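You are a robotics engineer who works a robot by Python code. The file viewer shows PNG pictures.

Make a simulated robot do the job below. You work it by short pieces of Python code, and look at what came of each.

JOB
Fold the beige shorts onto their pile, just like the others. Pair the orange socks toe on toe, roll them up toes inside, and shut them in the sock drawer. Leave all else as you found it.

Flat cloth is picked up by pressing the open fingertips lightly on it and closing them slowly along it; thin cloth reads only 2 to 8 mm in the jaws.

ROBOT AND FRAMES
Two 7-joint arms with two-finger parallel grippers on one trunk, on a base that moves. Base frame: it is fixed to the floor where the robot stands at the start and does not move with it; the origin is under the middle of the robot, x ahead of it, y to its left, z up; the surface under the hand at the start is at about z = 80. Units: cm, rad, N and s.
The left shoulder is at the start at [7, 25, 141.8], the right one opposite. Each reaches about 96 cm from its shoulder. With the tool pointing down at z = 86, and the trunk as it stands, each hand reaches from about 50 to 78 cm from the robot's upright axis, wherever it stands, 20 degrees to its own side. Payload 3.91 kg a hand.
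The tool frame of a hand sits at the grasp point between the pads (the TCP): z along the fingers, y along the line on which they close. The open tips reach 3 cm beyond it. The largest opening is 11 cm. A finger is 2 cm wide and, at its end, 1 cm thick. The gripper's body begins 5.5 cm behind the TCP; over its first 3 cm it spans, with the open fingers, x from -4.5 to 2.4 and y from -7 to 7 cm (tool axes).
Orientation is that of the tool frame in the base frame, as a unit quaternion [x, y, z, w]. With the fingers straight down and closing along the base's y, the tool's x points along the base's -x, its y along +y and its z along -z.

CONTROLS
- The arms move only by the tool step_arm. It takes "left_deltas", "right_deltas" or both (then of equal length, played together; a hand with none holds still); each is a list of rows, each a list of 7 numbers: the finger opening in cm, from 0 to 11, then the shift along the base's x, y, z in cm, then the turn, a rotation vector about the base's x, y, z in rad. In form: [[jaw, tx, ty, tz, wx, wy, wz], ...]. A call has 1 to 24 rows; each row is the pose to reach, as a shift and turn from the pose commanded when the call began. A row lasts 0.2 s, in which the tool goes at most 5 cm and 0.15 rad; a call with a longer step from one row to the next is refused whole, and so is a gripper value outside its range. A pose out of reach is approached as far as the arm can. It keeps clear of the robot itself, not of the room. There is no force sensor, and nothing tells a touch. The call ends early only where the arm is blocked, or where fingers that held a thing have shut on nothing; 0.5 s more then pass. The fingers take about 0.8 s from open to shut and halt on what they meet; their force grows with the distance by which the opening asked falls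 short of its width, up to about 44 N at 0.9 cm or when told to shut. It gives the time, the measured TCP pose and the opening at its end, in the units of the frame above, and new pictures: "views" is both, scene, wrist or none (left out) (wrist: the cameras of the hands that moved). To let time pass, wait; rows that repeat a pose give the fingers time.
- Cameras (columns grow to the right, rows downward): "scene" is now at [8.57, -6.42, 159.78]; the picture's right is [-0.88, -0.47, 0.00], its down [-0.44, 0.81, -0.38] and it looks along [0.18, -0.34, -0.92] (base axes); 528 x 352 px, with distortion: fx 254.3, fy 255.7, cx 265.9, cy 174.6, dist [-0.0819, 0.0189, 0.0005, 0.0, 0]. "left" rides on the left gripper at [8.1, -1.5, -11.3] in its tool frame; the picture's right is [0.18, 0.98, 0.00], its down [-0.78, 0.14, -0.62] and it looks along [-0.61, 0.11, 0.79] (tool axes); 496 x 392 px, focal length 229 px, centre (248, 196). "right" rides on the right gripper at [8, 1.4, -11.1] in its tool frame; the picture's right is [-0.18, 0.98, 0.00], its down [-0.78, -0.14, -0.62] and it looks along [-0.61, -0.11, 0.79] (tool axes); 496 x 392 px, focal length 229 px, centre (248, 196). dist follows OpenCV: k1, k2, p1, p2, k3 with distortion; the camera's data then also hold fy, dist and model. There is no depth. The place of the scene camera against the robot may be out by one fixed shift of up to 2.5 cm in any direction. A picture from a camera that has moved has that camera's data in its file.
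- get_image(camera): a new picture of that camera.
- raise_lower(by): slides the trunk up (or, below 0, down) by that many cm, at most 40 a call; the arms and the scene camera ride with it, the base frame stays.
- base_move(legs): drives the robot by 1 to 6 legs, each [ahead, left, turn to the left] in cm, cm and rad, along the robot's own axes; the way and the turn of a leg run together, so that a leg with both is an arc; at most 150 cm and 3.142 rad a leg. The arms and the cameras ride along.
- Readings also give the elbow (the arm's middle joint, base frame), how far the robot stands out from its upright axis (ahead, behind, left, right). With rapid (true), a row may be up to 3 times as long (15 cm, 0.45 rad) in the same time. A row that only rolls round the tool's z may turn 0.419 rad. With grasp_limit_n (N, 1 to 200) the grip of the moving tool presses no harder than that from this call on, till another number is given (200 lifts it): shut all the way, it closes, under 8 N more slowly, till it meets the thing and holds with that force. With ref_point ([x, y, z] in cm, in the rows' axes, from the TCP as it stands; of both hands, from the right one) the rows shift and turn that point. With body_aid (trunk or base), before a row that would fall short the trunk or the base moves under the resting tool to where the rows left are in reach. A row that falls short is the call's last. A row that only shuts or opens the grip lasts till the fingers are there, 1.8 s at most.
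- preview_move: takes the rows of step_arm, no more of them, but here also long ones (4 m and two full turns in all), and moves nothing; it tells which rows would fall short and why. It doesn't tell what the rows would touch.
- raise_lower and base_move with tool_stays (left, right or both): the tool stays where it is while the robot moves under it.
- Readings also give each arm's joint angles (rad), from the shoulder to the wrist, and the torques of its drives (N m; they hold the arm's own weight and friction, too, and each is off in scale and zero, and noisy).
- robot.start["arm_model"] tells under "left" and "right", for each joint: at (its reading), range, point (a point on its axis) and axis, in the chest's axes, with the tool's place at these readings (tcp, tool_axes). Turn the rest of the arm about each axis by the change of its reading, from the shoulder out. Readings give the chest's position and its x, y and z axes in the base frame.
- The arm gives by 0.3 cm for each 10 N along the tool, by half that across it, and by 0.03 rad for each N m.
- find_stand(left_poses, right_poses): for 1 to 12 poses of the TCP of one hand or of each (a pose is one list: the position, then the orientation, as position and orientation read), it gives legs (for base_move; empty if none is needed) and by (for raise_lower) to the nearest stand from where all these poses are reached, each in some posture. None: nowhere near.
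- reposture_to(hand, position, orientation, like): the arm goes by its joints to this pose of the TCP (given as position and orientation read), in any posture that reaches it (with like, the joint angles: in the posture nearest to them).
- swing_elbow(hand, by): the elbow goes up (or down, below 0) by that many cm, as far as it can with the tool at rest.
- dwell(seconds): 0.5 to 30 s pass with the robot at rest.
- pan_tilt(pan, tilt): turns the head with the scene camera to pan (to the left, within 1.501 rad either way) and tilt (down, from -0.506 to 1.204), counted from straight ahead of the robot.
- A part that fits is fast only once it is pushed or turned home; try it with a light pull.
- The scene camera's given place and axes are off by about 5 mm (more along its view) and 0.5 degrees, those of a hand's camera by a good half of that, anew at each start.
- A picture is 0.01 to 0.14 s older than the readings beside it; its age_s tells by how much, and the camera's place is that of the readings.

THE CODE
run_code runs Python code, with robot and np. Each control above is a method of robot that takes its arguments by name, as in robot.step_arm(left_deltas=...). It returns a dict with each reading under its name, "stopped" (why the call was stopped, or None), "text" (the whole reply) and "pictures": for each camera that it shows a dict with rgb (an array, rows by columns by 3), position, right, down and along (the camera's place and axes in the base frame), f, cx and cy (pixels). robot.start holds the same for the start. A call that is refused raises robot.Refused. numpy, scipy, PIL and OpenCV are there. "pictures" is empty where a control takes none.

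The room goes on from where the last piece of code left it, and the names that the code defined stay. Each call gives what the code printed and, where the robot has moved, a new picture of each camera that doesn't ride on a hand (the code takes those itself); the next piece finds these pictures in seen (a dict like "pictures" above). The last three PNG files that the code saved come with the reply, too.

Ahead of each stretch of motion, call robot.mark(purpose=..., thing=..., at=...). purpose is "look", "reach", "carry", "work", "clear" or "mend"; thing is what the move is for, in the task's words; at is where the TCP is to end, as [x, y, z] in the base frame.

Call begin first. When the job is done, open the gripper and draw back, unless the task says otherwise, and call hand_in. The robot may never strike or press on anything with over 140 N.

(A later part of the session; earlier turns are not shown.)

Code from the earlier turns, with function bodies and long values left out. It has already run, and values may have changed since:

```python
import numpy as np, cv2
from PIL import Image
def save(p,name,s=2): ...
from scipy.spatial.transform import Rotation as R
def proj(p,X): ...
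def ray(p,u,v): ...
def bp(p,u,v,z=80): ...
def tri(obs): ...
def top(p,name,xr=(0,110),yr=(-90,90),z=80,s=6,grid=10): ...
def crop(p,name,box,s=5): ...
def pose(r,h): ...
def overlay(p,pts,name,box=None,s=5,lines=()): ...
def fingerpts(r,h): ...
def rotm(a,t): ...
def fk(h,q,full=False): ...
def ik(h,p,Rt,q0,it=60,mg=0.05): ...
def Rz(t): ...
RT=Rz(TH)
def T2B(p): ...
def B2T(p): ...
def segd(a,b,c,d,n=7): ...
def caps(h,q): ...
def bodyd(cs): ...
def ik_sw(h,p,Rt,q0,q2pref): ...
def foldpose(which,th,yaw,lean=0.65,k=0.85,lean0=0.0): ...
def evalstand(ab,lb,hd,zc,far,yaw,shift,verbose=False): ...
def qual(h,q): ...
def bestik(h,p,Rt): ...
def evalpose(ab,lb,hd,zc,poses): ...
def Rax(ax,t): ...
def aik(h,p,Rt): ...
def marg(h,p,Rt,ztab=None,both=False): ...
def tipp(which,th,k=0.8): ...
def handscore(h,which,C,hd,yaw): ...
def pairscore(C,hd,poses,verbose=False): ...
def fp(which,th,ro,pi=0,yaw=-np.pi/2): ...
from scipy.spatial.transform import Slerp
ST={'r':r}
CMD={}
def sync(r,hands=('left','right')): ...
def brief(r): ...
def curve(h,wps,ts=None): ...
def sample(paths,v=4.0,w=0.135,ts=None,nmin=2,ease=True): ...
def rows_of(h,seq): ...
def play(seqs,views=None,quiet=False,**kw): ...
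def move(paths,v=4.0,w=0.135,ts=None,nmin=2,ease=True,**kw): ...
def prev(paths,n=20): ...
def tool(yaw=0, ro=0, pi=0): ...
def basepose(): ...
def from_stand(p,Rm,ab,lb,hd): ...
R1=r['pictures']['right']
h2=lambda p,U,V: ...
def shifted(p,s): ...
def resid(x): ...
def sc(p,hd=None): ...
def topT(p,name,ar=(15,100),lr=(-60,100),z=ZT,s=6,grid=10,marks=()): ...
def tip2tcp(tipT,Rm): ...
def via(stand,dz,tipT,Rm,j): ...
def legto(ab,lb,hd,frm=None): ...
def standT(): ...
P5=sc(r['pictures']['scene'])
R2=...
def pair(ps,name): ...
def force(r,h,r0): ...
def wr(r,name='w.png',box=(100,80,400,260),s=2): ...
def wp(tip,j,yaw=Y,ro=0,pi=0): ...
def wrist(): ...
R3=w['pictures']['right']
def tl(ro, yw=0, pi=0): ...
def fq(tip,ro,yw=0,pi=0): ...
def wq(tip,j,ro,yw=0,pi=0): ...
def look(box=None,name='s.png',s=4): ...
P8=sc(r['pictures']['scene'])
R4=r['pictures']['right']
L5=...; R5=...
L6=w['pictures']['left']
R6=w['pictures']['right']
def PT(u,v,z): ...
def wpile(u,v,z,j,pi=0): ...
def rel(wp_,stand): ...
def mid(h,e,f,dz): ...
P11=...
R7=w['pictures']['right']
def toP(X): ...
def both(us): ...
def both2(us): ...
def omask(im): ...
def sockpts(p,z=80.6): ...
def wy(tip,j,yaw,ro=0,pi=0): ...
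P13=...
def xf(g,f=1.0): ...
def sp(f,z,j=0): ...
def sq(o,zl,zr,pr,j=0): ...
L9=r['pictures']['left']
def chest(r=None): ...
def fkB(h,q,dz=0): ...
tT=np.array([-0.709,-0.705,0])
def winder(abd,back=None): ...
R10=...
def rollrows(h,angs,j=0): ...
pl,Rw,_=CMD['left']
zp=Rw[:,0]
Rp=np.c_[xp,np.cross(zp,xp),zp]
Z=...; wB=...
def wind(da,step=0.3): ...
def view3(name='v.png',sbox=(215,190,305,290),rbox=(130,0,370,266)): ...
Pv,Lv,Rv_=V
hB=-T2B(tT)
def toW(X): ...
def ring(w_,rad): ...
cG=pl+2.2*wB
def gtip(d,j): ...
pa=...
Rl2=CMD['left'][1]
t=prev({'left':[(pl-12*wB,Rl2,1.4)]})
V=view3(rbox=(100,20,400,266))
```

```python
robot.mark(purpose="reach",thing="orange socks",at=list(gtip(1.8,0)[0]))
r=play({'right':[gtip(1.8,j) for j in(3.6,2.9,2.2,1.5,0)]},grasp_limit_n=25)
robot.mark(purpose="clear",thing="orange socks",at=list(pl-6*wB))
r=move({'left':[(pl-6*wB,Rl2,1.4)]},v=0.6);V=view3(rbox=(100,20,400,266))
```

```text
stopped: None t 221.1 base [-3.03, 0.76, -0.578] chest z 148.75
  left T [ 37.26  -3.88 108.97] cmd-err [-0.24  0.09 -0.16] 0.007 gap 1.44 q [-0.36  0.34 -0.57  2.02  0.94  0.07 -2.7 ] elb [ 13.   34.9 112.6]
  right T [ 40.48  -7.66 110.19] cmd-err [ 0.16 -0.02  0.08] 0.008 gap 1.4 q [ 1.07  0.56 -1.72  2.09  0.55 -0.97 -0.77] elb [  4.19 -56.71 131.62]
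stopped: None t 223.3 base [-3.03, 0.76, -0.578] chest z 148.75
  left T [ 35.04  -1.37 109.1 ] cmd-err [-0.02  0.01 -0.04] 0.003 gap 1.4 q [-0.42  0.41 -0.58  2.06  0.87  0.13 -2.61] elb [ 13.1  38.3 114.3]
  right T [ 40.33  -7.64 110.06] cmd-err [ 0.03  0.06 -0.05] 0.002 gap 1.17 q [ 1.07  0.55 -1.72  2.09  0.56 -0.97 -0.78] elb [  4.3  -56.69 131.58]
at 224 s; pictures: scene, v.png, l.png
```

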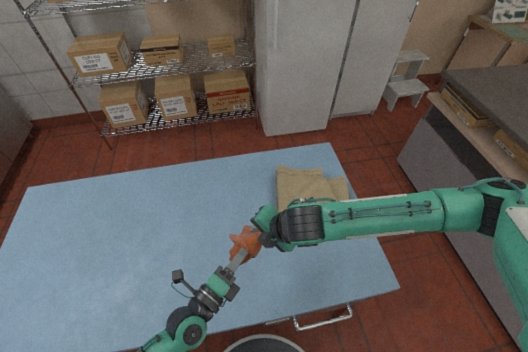

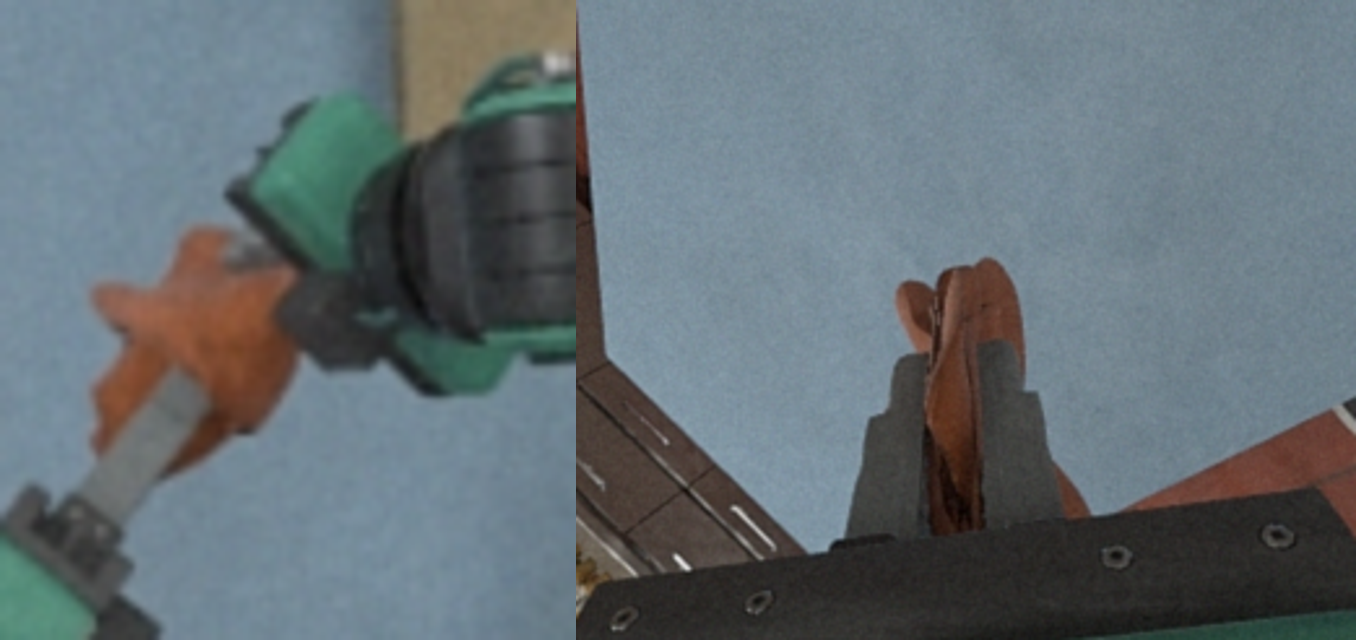

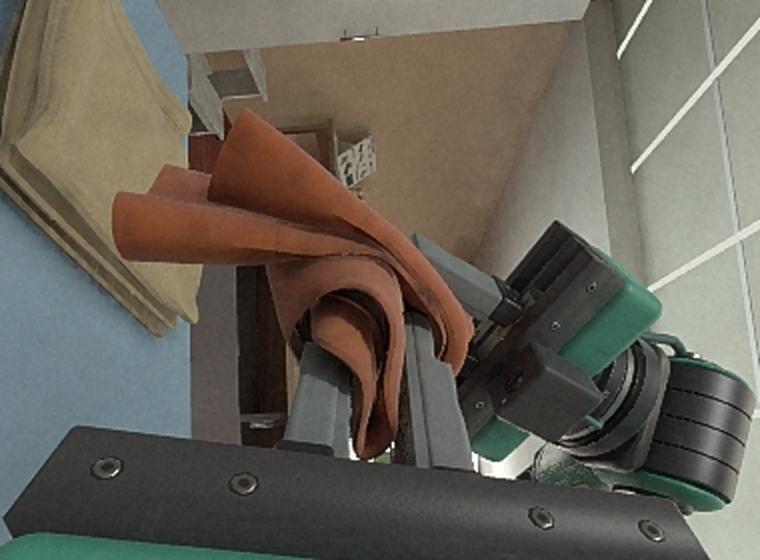

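```python
robot.mark(purpose="clear",thing="orange socks",at=list(pl-14*wB))
pa={'left':[(pl-6.3*wB,Rl2,2.1),(pl-11*wB,Rl2,2.4),(pl-14*wB,Rl2,3)]}
t=prev(pa)
r=move(pa,v=0.8);V=view3(rbox=(100,20,400,266));crop(V[1],'l.png',(150,60,340,240),5)
```

```text
every row is in reach
stopped: None t 227.5 base [-3.03, 0.76, -0.578] chest z 148.73
  left T [ 29.43   4.33 109.09] cmd-err [-0.03  0.01 -0.06] 0.007 gap 2.85 q [-0.56  0.61 -0.61  2.14  0.82  0.32 -2.53] elb [ 14.49  45.61 119.69]
  right T [ 40.35  -7.6  110.09] cmd-err [ 0.06  0.09 -0.02] 0.002 gap 1.17 q [ 1.07  0.55 -1.72  2.09  0.56 -0.97 -0.78] elb [  4.3  -56.69 131.58]
at 228 s; pictures: scene, v.png, l.png
```

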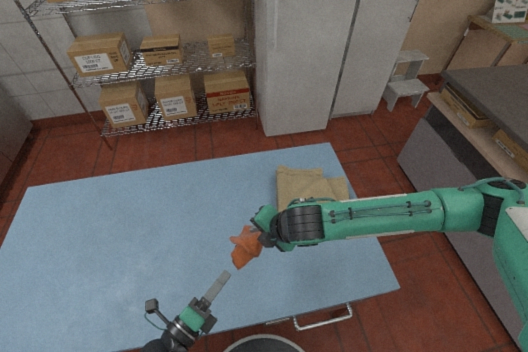

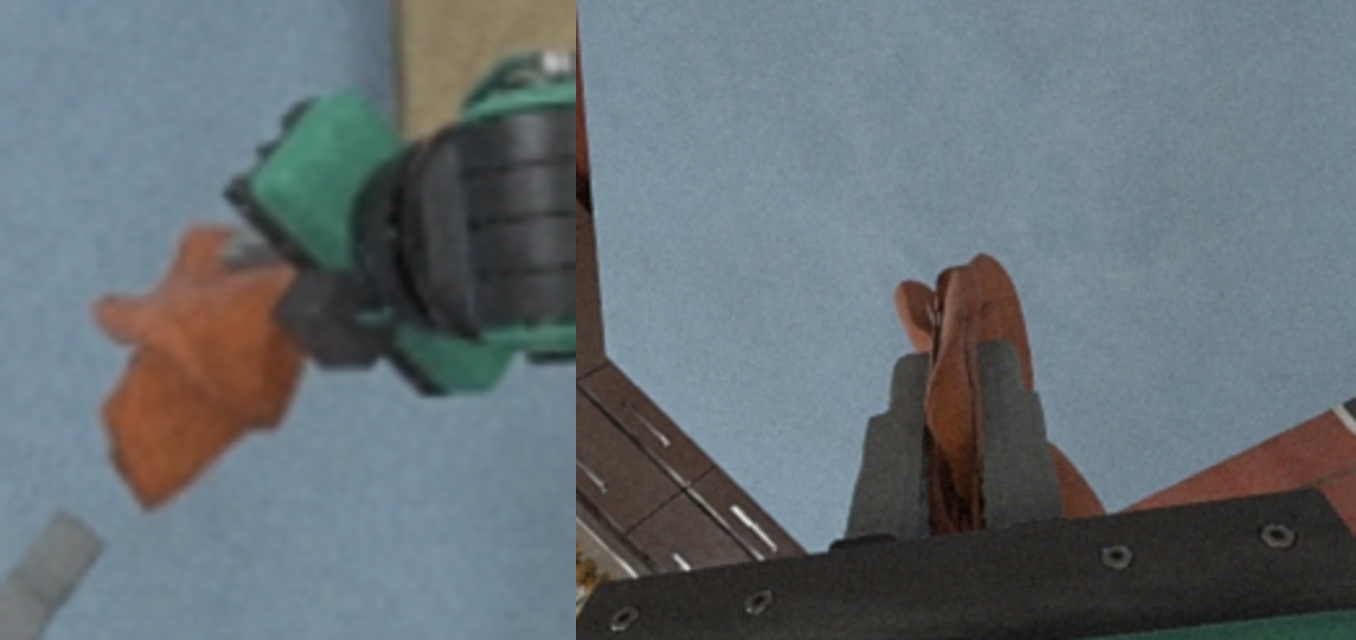

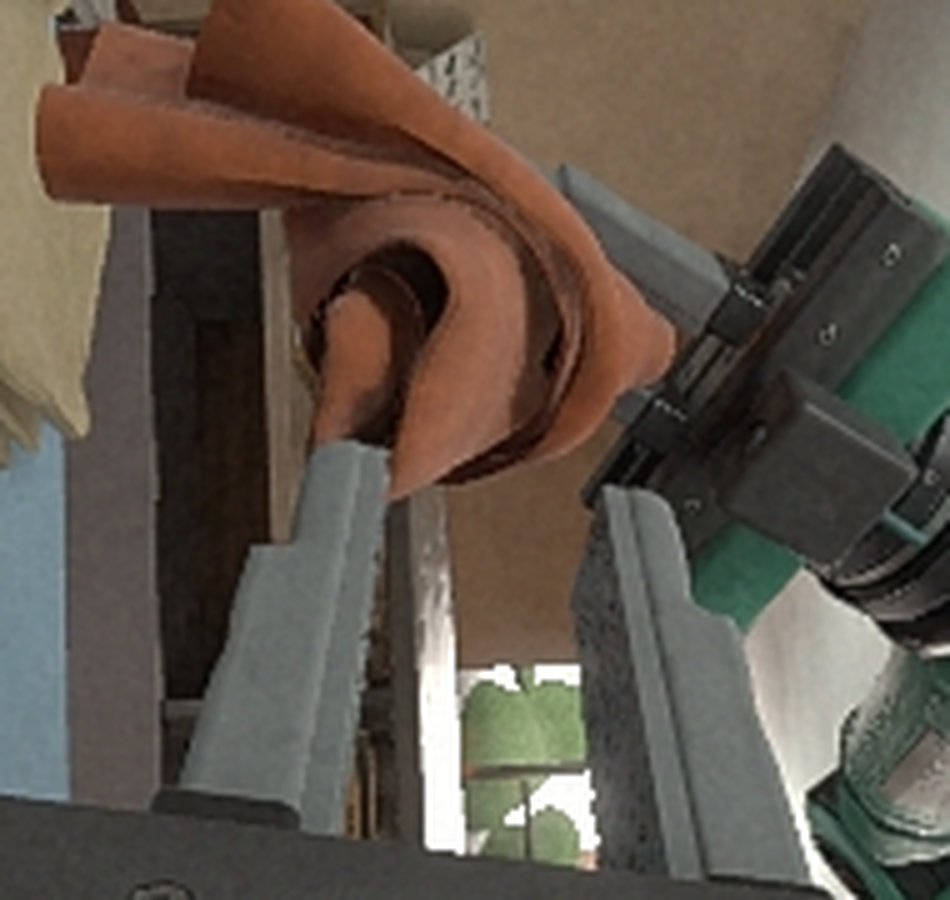

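```python
Pv,Lv,Rv_=V
for a,b in(((238.4,269.7),(227,165)),((230.8,255),(226,109)),((229.8,237.5),(189,76))):
    X,e=tri([(Pv,*a),(Lv,*b)]);print(toW(X),e)
overlay(Pv,[],'c1.png',(215,215,285,285),12,lines=[[pl+wB*w_+hB*4-Z,pl+wB*w_-hB*4-Z] for w_ in(-9,-6,-3,0,3)]+[[pl-12*wB-Z,pl+3*wB-Z]])
print('left x',toW(pl+CMD['left'][1][:,0]),'y',toW(pl+CMD['left'][1][:,1]))
```

```text
[-7.96 -1.71 -2.06] [array([-0.1, -0.2]), array([-0.1,  0.5])]
[-6.1   2.27 -1.78] [array([-0.5, -0.8]), array([-0.7,  2.9])]
[-2.11  5.34 -4.66] [array([2. , 2.8]), array([  2.6, -11.3])]
left x [0.   0.97 0.26] y [-0.   -0.26  0.97]
at 228 s; pictures: c1.png
```

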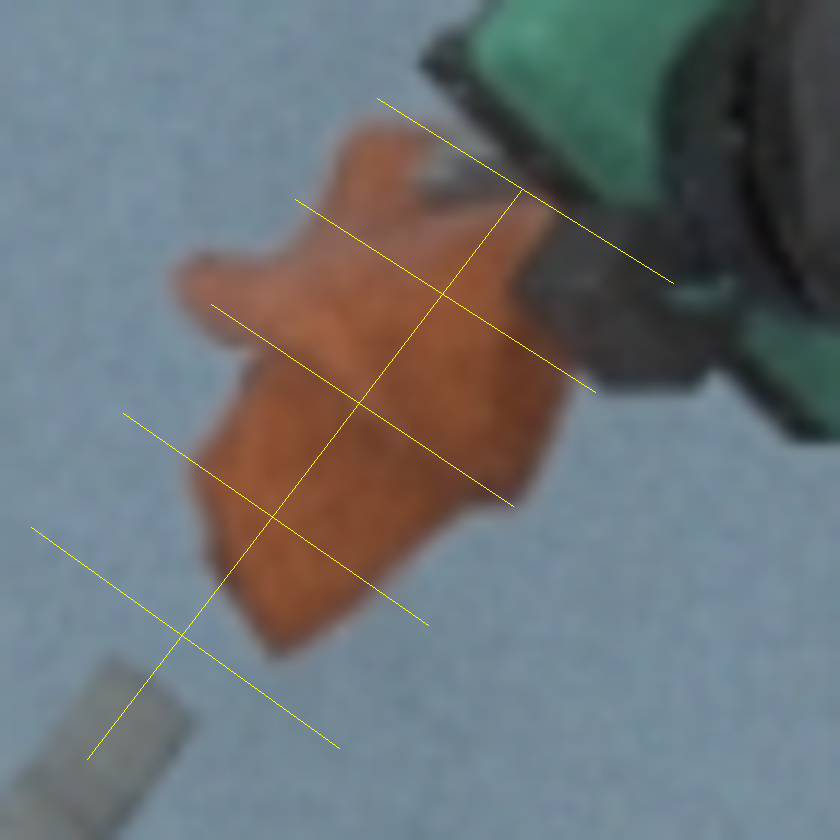

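```python
def lt(w_,j):return (pl+(w_-3)*wB-0.8*hB-2.0*Z,Rl2,j)
pa={'left':[lt(-9.5,5),lt(-5.8,5)]}
t=prev({'left':pa['left']+[lt(-3.2,1)]})
if 'every row is in reach' in t:
    robot.mark(purpose="mend",thing="orange socks",at=list(lt(-3.2,1)[0]))
    r=move(pa,v=1.2,nmin=8,quiet=True);V=view3('v0.png',rbox=(100,20,400,266));crop(V[1],'l0.png',(150,60,340,240),5)
```

```text
every row is in reach
at 230 s; pictures: scene, v0.png, l.png, l0.png
```

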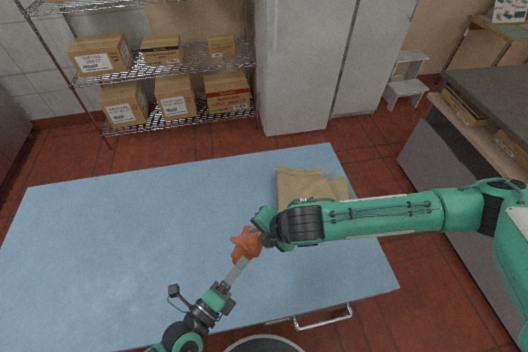

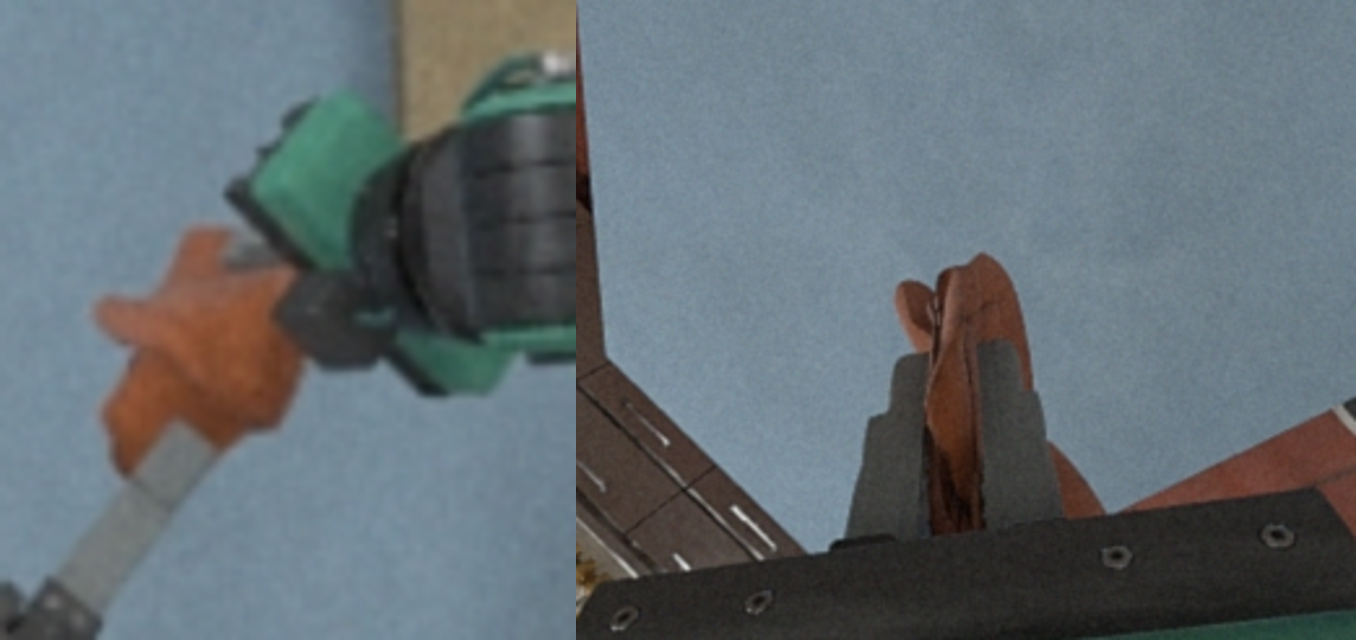

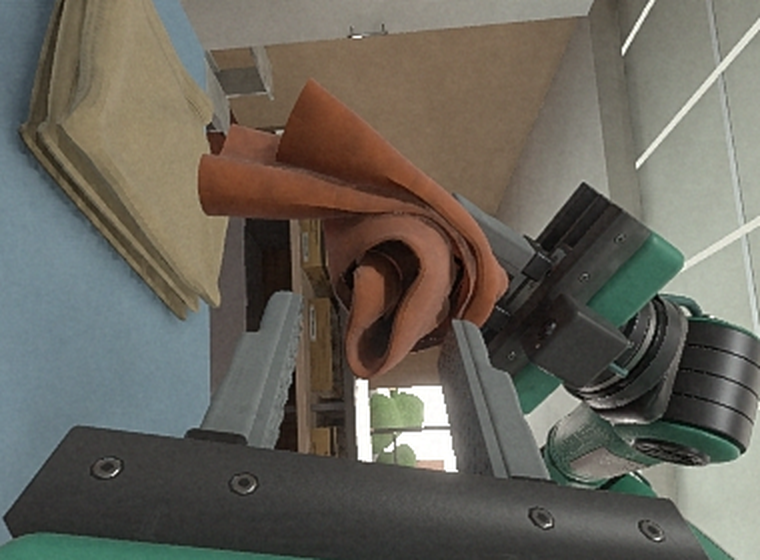

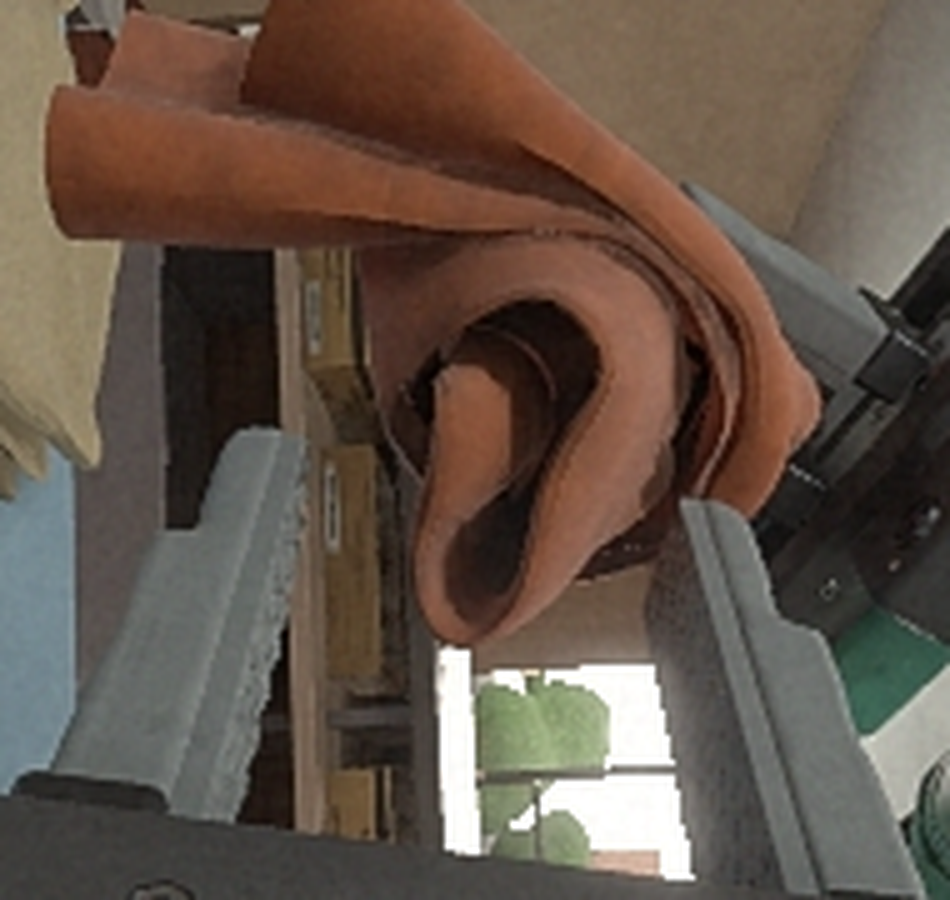

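```python
robot.mark(purpose="mend",thing="orange socks",at=list(lt(-3.0,1)[0]))
r=play({'left':[lt(-5.8,j) for j in(3.5,2,0)]},grasp_limit_n=10)
r=move({'left':[lt(-2.9,0)]},v=0.6);V=view3('v0.png',rbox=(100,20,400,266))
```

```text
stopped: None t 237.2 base [-3.03, 0.76, -0.578] chest z 148.77
  left T [ 32.51   0.09 107.12] cmd-err [-0.01  0.03 -0.02] 0.004 gap 0.43 q [-0.45  0.49 -0.64  2.04  0.84  0.25 -2.57] elb [ 14.27  40.7  115.8 ]
  right T [ 40.34  -7.61 110.08] cmd-err [ 0.05  0.08 -0.03] 0.002 gap 1.17 q [ 1.07  0.55 -1.72  2.09  0.56 -0.97 -0.78] elb [  4.32 -56.71 131.71]
stopped: None t 239.1 base [-3.03, 0.76, -0.578] chest z 148.77
  left T [ 34.48  -1.95 107.13] cmd-err [-0.05  0.09 -0.01] 0.003 gap 0.51 q [-0.41  0.42 -0.62  2.01  0.83  0.19 -2.58] elb [ 13.8  38.1 114.2]
  right T [ 40.37  -7.66 110.1 ] cmd-err [ 0.06  0.03 -0.01] 0.004 gap 1.17 q [ 1.07  0.55 -1.72  2.09  0.56 -0.97 -0.78] elb [  4.32 -56.71 131.71]
at 240 s; pictures: scene, v0.png, l.png
```

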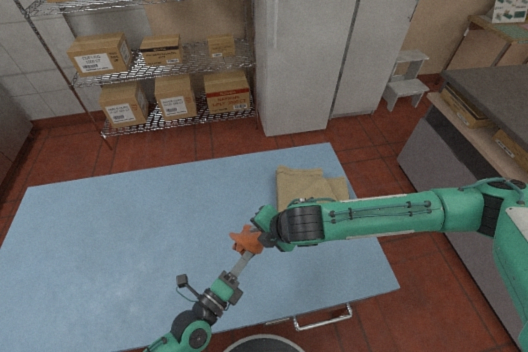

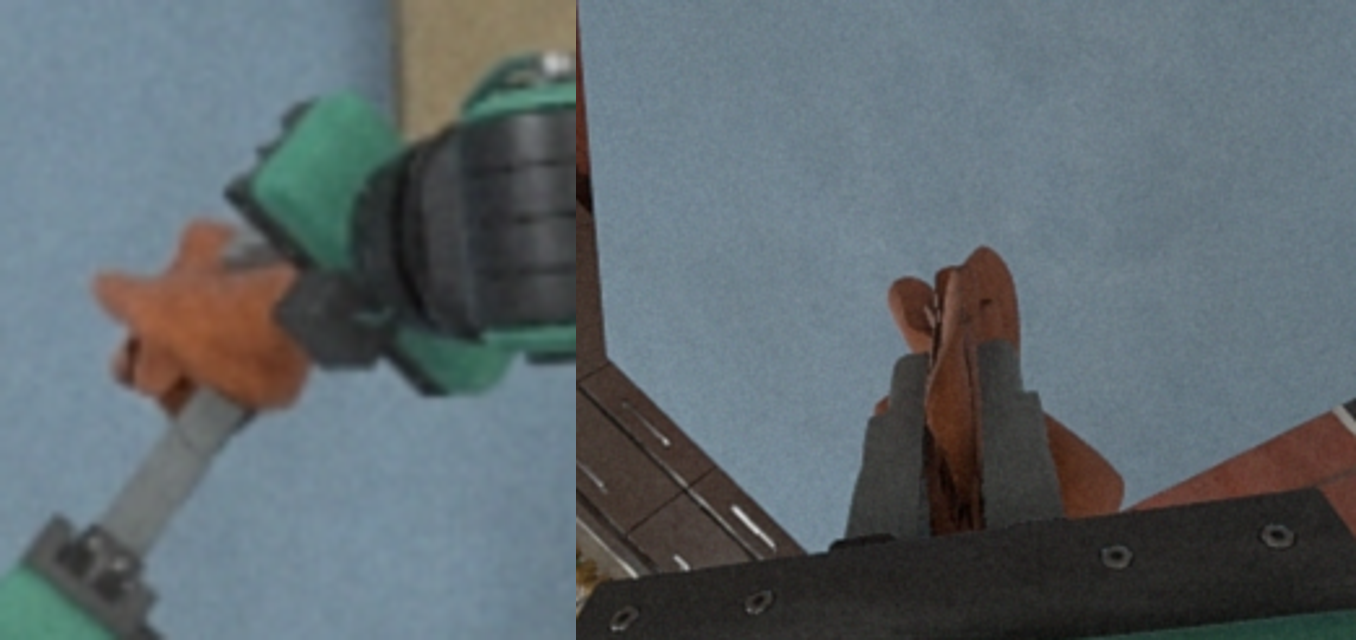

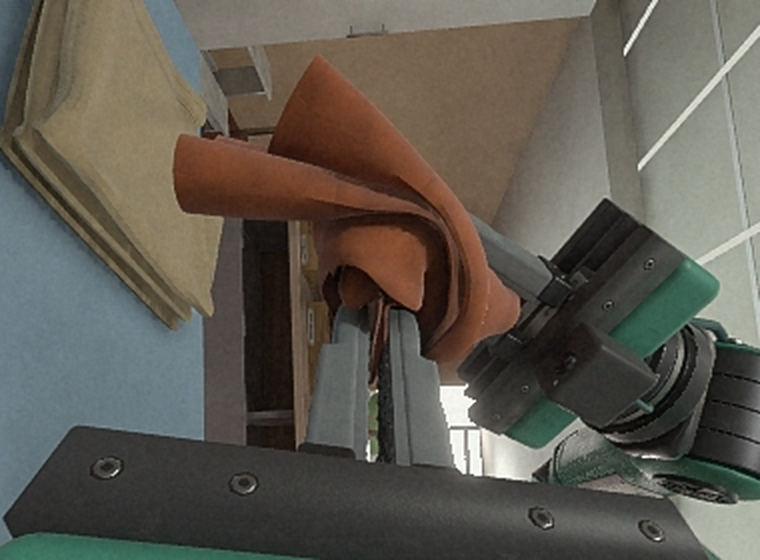

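```python
robot.mark(purpose="clear",thing="orange socks",at=list(lt(-11,4)[0]))
r=play({'left':[lt(-2.9,2.6)]},quiet=True,grasp_limit_n=200)
r=move({'left':[lt(-6,3.5),lt(-11,4.5)]},v=1.2);V=view3('v0.png',rbox=(100,20,400,266));crop(V[1],'l0.png',(150,60,340,240),5)
for ob in([h2(P13,607,646),h2(P11,479,694),h2(P8,775,496),h2(P5,901,437),h2(V[0],597,659)],[h2(P13,731,616),h2(P11,602,667),h2(P8,863,445),h2(P5,961,405),h2(V[0],702,635)]):
    X,e=tri(ob);print(B2T(X),e)
print(B2T(tri([h2(P13,607,646),h2(R1,124,232)])[0]),B2T(tri([h2(P13,731,616),h2(R1,84,364)])[0]))
```

```text
stopped: None t 242.7 base [-3.03, 0.76, -0.578] chest z 148.76
  left T [ 28.86   3.81 107.11] cmd-err [-0.01  0.05 -0.04] 0.003 gap 4.41 q [-0.54  0.61 -0.65  2.08  0.81  0.36 -2.53] elb [ 14.99  45.1  119.2 ]
  right T [ 40.35  -7.6  110.09] cmd-err [ 0.06  0.09 -0.02] 0.002 gap 1.17 q [ 1.07  0.55 -1.72  2.09  0.56 -0.97 -0.78] elb [  4.32 -56.71 131.71]
[ 20.1  -16.78  71.5 ] [array([-0.2,  0.1]), array([0.9, 1.2]), array([-0.2, -0.3]), array([-0.2, -0.4]), array([-0.7, -0.4])]
[ 19.87 -36.44  71.42] [array([0.1, 0.5]), array([-0.5,  0.7]), array([-0.4,  0.3]), array([ 0. , -0.2]), array([ 0.7, -1. ])]
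[ 20.29 -16.96  71.94] [ 20.21 -36.93  70.47]
at 243 s; pictures: scene, v0.png, l.png, l0.png
```

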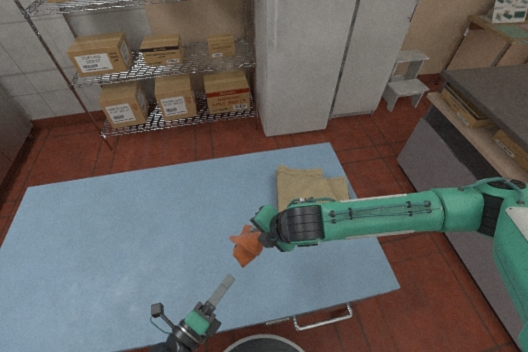

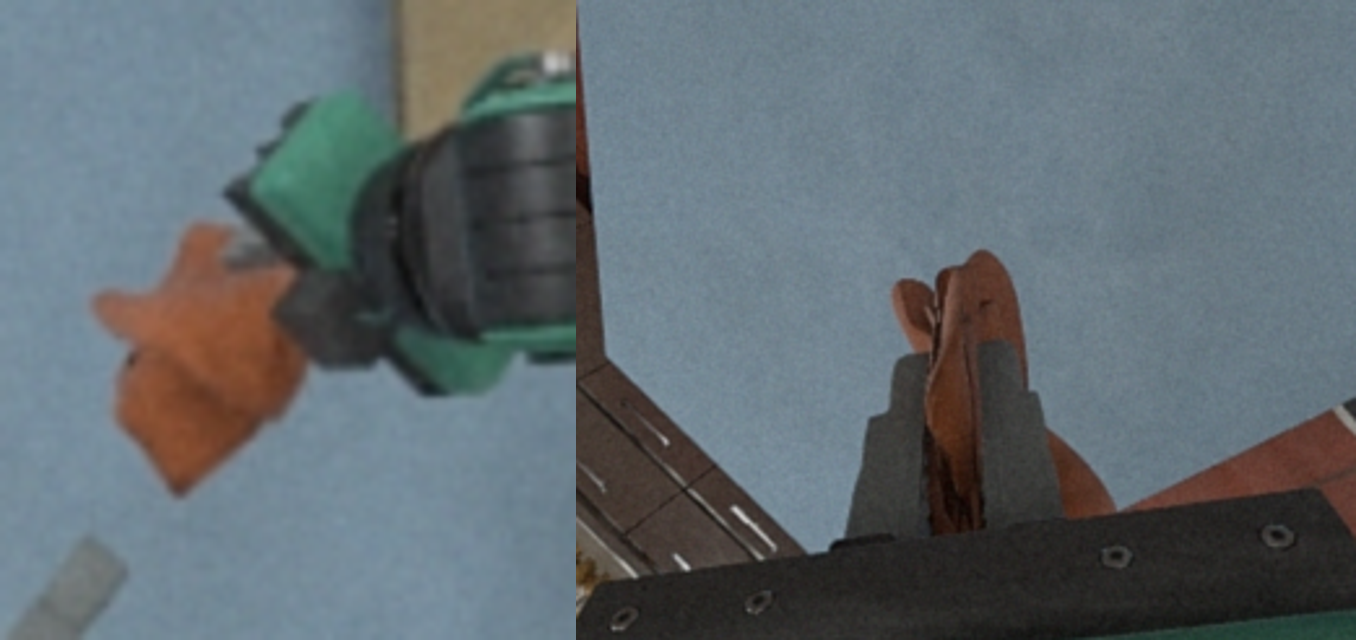

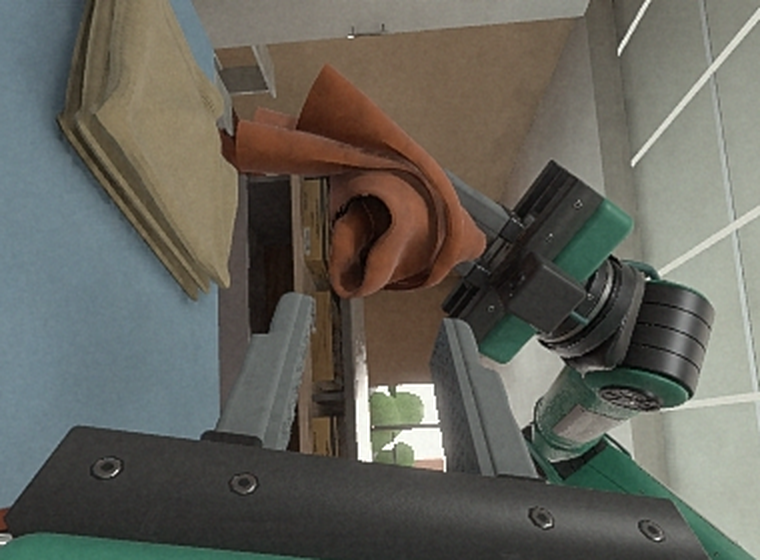

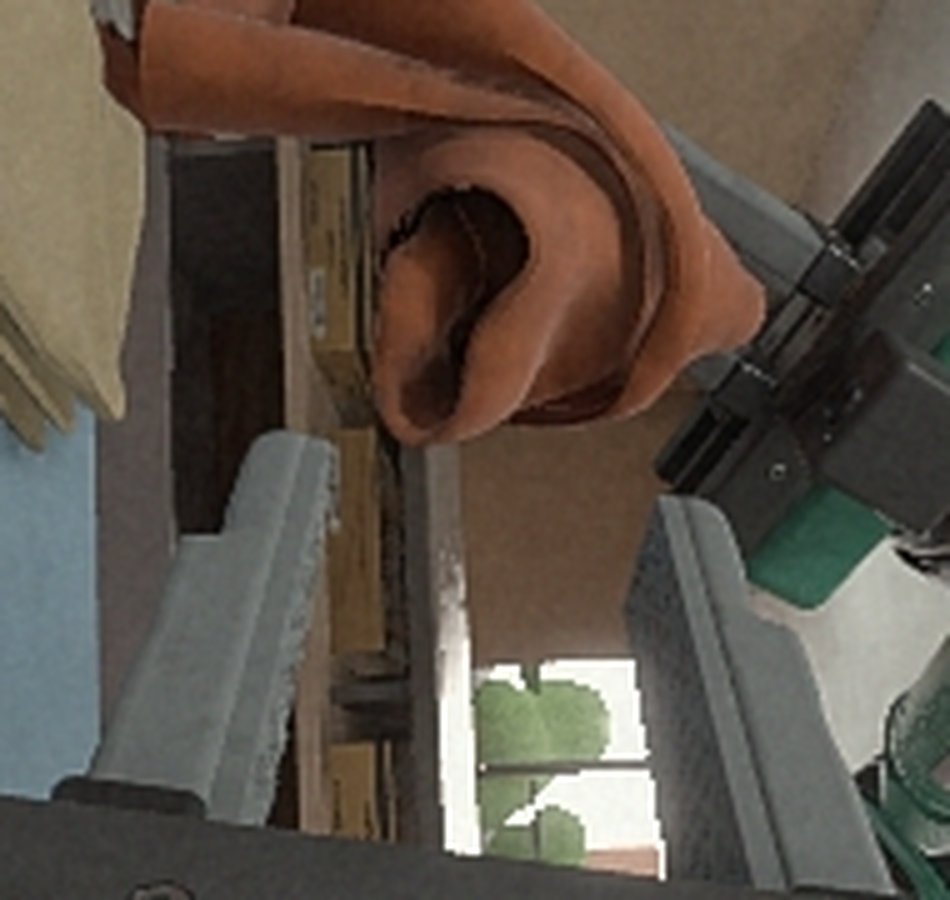

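```python
ps=[R1,R2,R3,R4,R5,R10,L5,L6,R6,R7,L9,Rv_]
ims=[]
for p in ps:
    topT(p,'/tmp/tmp.png',ar=(-130,40),lr=(-100,70),z=0,s=2,grid=50,marks=[(-45+33*np.cos(a),-20+33*np.sin(a)) for a in np.linspace(0,6.28,20)]);ims.append(np.array(Image.open('/tmp/tmp.png')))
Image.fromarray(np.vstack([np.hstack(ims[i:i+4]) for i in(0,4,8)])).save('t0.png')
```

```text
at 243 s; pictures: tmp.png, t0.png
```

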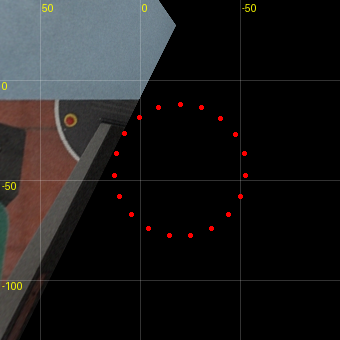

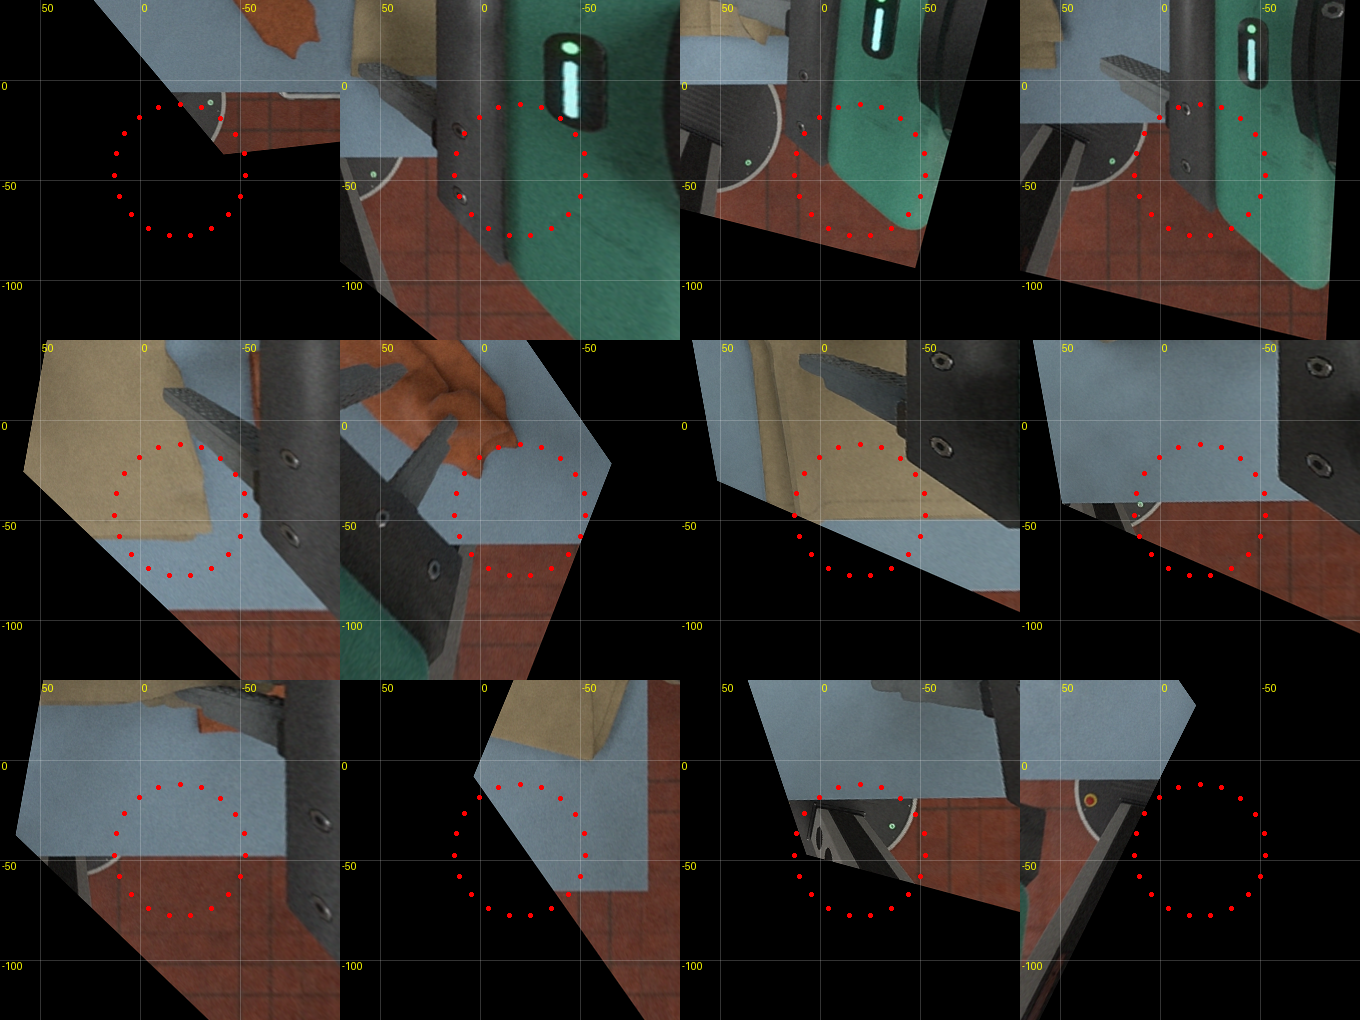

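```python
robot.mark(purpose="reach",thing="sock drawer",at=list(T2B([19.5,-25,71.8])))
r=robot.base_move(legs=[legto(-46,-21,0.0)]);sync(r);print(standT())
r=robot.raise_lower(by=-14);sync(r);brief(r)
P16=look();crop(P16,'c0.png',(190,130,370,260),6)
```

```text
[-45.9  -20.63   0.  ]
stopped: None t 248.5 base [-50.28, -2.2, -0.376] chest z 134.81
  left T [-15.42 -10.44  93.13] cmd-err [0. 0. 0.] 0.0 gap 4.41 q [-0.54  0.61 -0.65  2.08  0.81  0.36 -2.52] elb [-41.69  44.49 105.2 ]
  right T [ -1.88 -19.31  96.14] cmd-err [0. 0. 0.] 0.0 gap 1.17 q [ 1.07  0.55 -1.72  2.09  0.56 -0.97 -0.78] elb [-31.59 -57.3  117.69]
at 249 s; pictures: scene, s.png, c0.png
```

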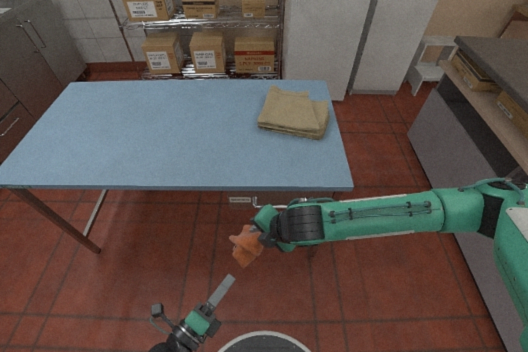

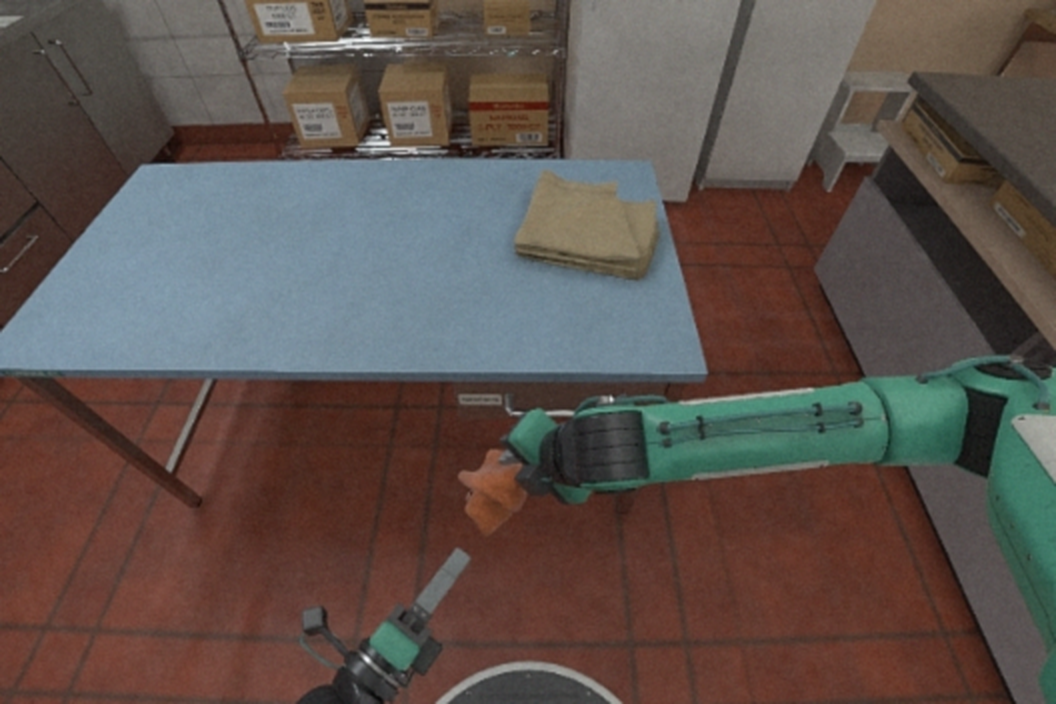

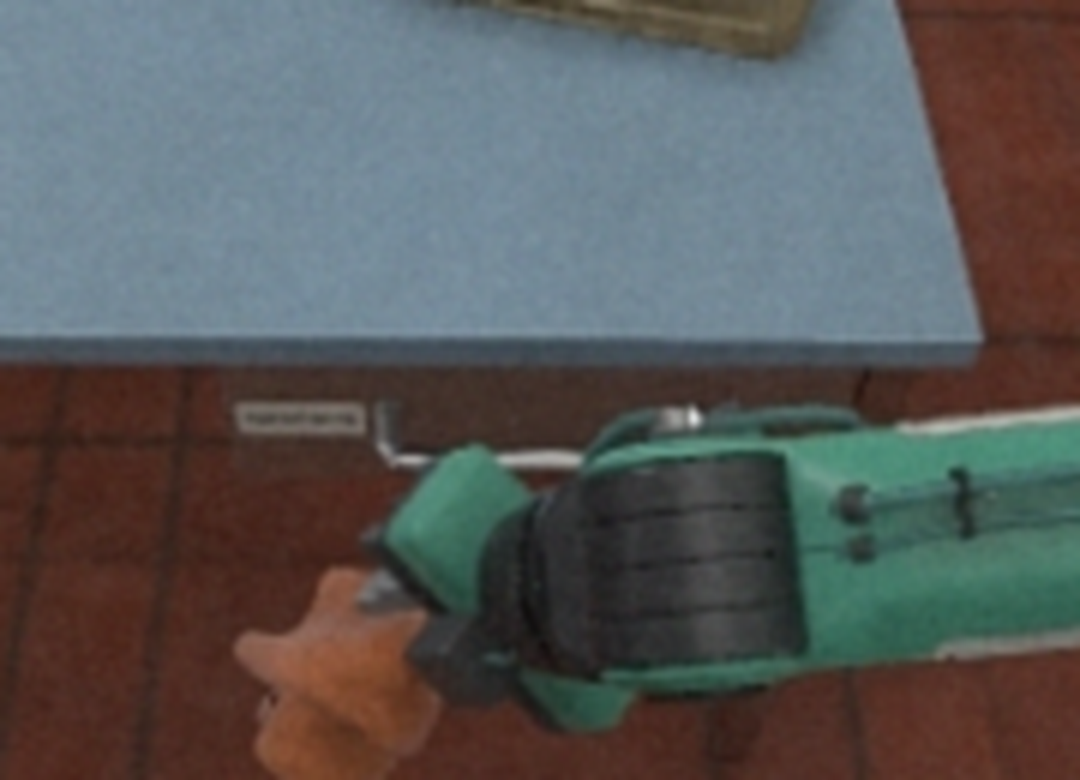

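```python
PD=np.radians(22)
zD=np.array([np.cos(PD),0,-np.sin(PD)]);xD=np.array([0,1.,0]);RD=RT@np.c_[xD,np.cross(zD,xD),zD]
bar=np.array([20.2,-25,71.5])
def hd_(back,j,pull=0):return (T2B(bar-zD*(0.8+back)-[pull,0,0]),RD,j)
Rm_=Slerp([0,1],R.from_matrix([CMD['left'][1],RD]))(0.6).as_matrix()
pr=CMD['right'][0]
pa={'left':[(T2B([-7,-13,83]),Rm_,4.5),hd_(9,4.5)],'right':[(T2B([1,-36,99]),CMD['right'][1],0),(T2B([3,-45,100]),CMD['right'][1],0)]}
t=prev(pa);t2=prev({'left':pa['left']+[hd_(0,4.5),hd_(0,0,28)],'right':pa['right']+[pa['right'][-1]]*2},24)
if 'every row is in reach' in t:
    robot.mark(purpose="reach",thing="sock drawer",at=list(hd_(0,0)[0]))
    r=move(pa,v=2.5,w=0.1,views='wrist');L11=r['pictures']['left'];save(L11,'l.png');P17=look((190,130,400,280),s=5)
```

```text
every row is in reach
every row is in reach
stopped: None t 256.3 base [-50.27, -2.2, -0.376] chest z 134.82
  left T [ 11.16 -25.04  75.12] cmd-err [ 0.03 -0.05 -0.05] 0.002 gap 4.41 q [ 0.56  0.07 -1.58  1.08  2.43  1.12 -2.77] elb [-14.7   11.48 100.9 ]
  right T [  3.   -45.16  99.92] cmd-err [-0.06 -0.15 -0.08] 0.003 gap 1.17 q [ 1.33  1.19 -1.87  2.12  1.15 -0.57 -1.49] elb [-51.41 -67.99 130.4 ]
at 256 s; pictures: scene, l.png, s.png
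```

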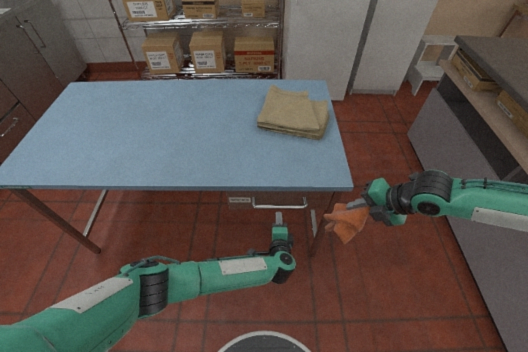

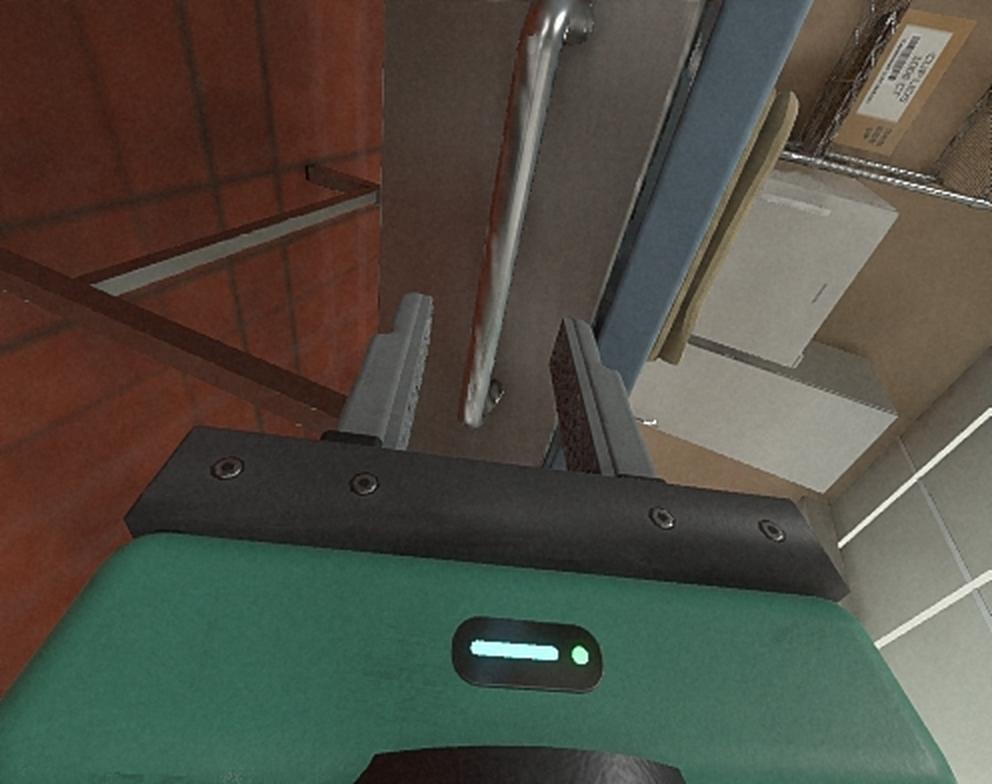

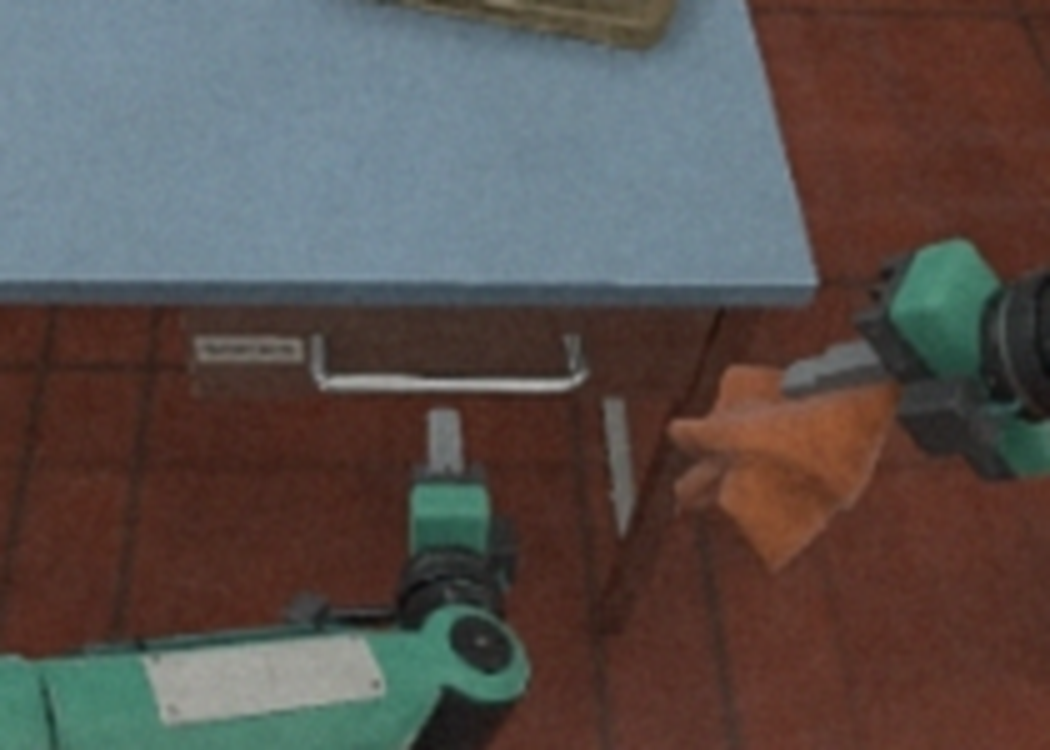

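```python
for a,b in(((P17,190+326/5,130+383/5),h2(L11,543,12)),((P17,190+578/5,130+384/5),h2(L11,470,418)),((P17,190+318/5,130+338/5),h2(L11,580,18)),((P17,190+572/5,130+339/5),h2(L11,497,392))):
    X,e=tri([a,b]);print(B2T(X),e)
overlay(L11,[],'c0.png',(150,0,400,250),4,lines=[[T2B([20.2,-17,71.5]),T2B([20.2,-36.5,71.5])]])
acc=np.mean([robot.get_image(camera='scene')['pictures']['scene']['rgb'].astype(float) for _ in range(6)],0)
Image.fromarray(acc.astype(np.uint8)).crop((224,192,258,208)).resize((34*24,16*40),Image.LANCZOS).save('c1.png')
```

```text
[ 20.25 -16.61  71.43] [array([-1.7,  0. ]), array([-2.3, 11.3])]
[ 20.86 -36.47  71.2 ] [array([-1. , -1.1]), array([-2.8,  3.3])]
[ 24.13 -16.13  71.81] [array([-1.,  0.]), array([-1.5,  5.9])]
[ 24.48 -36.35  71.73] [array([-0.7, -0.6]), array([-1.7,  2.1])]
at 256 s; pictures: c0.png, c1.png
```

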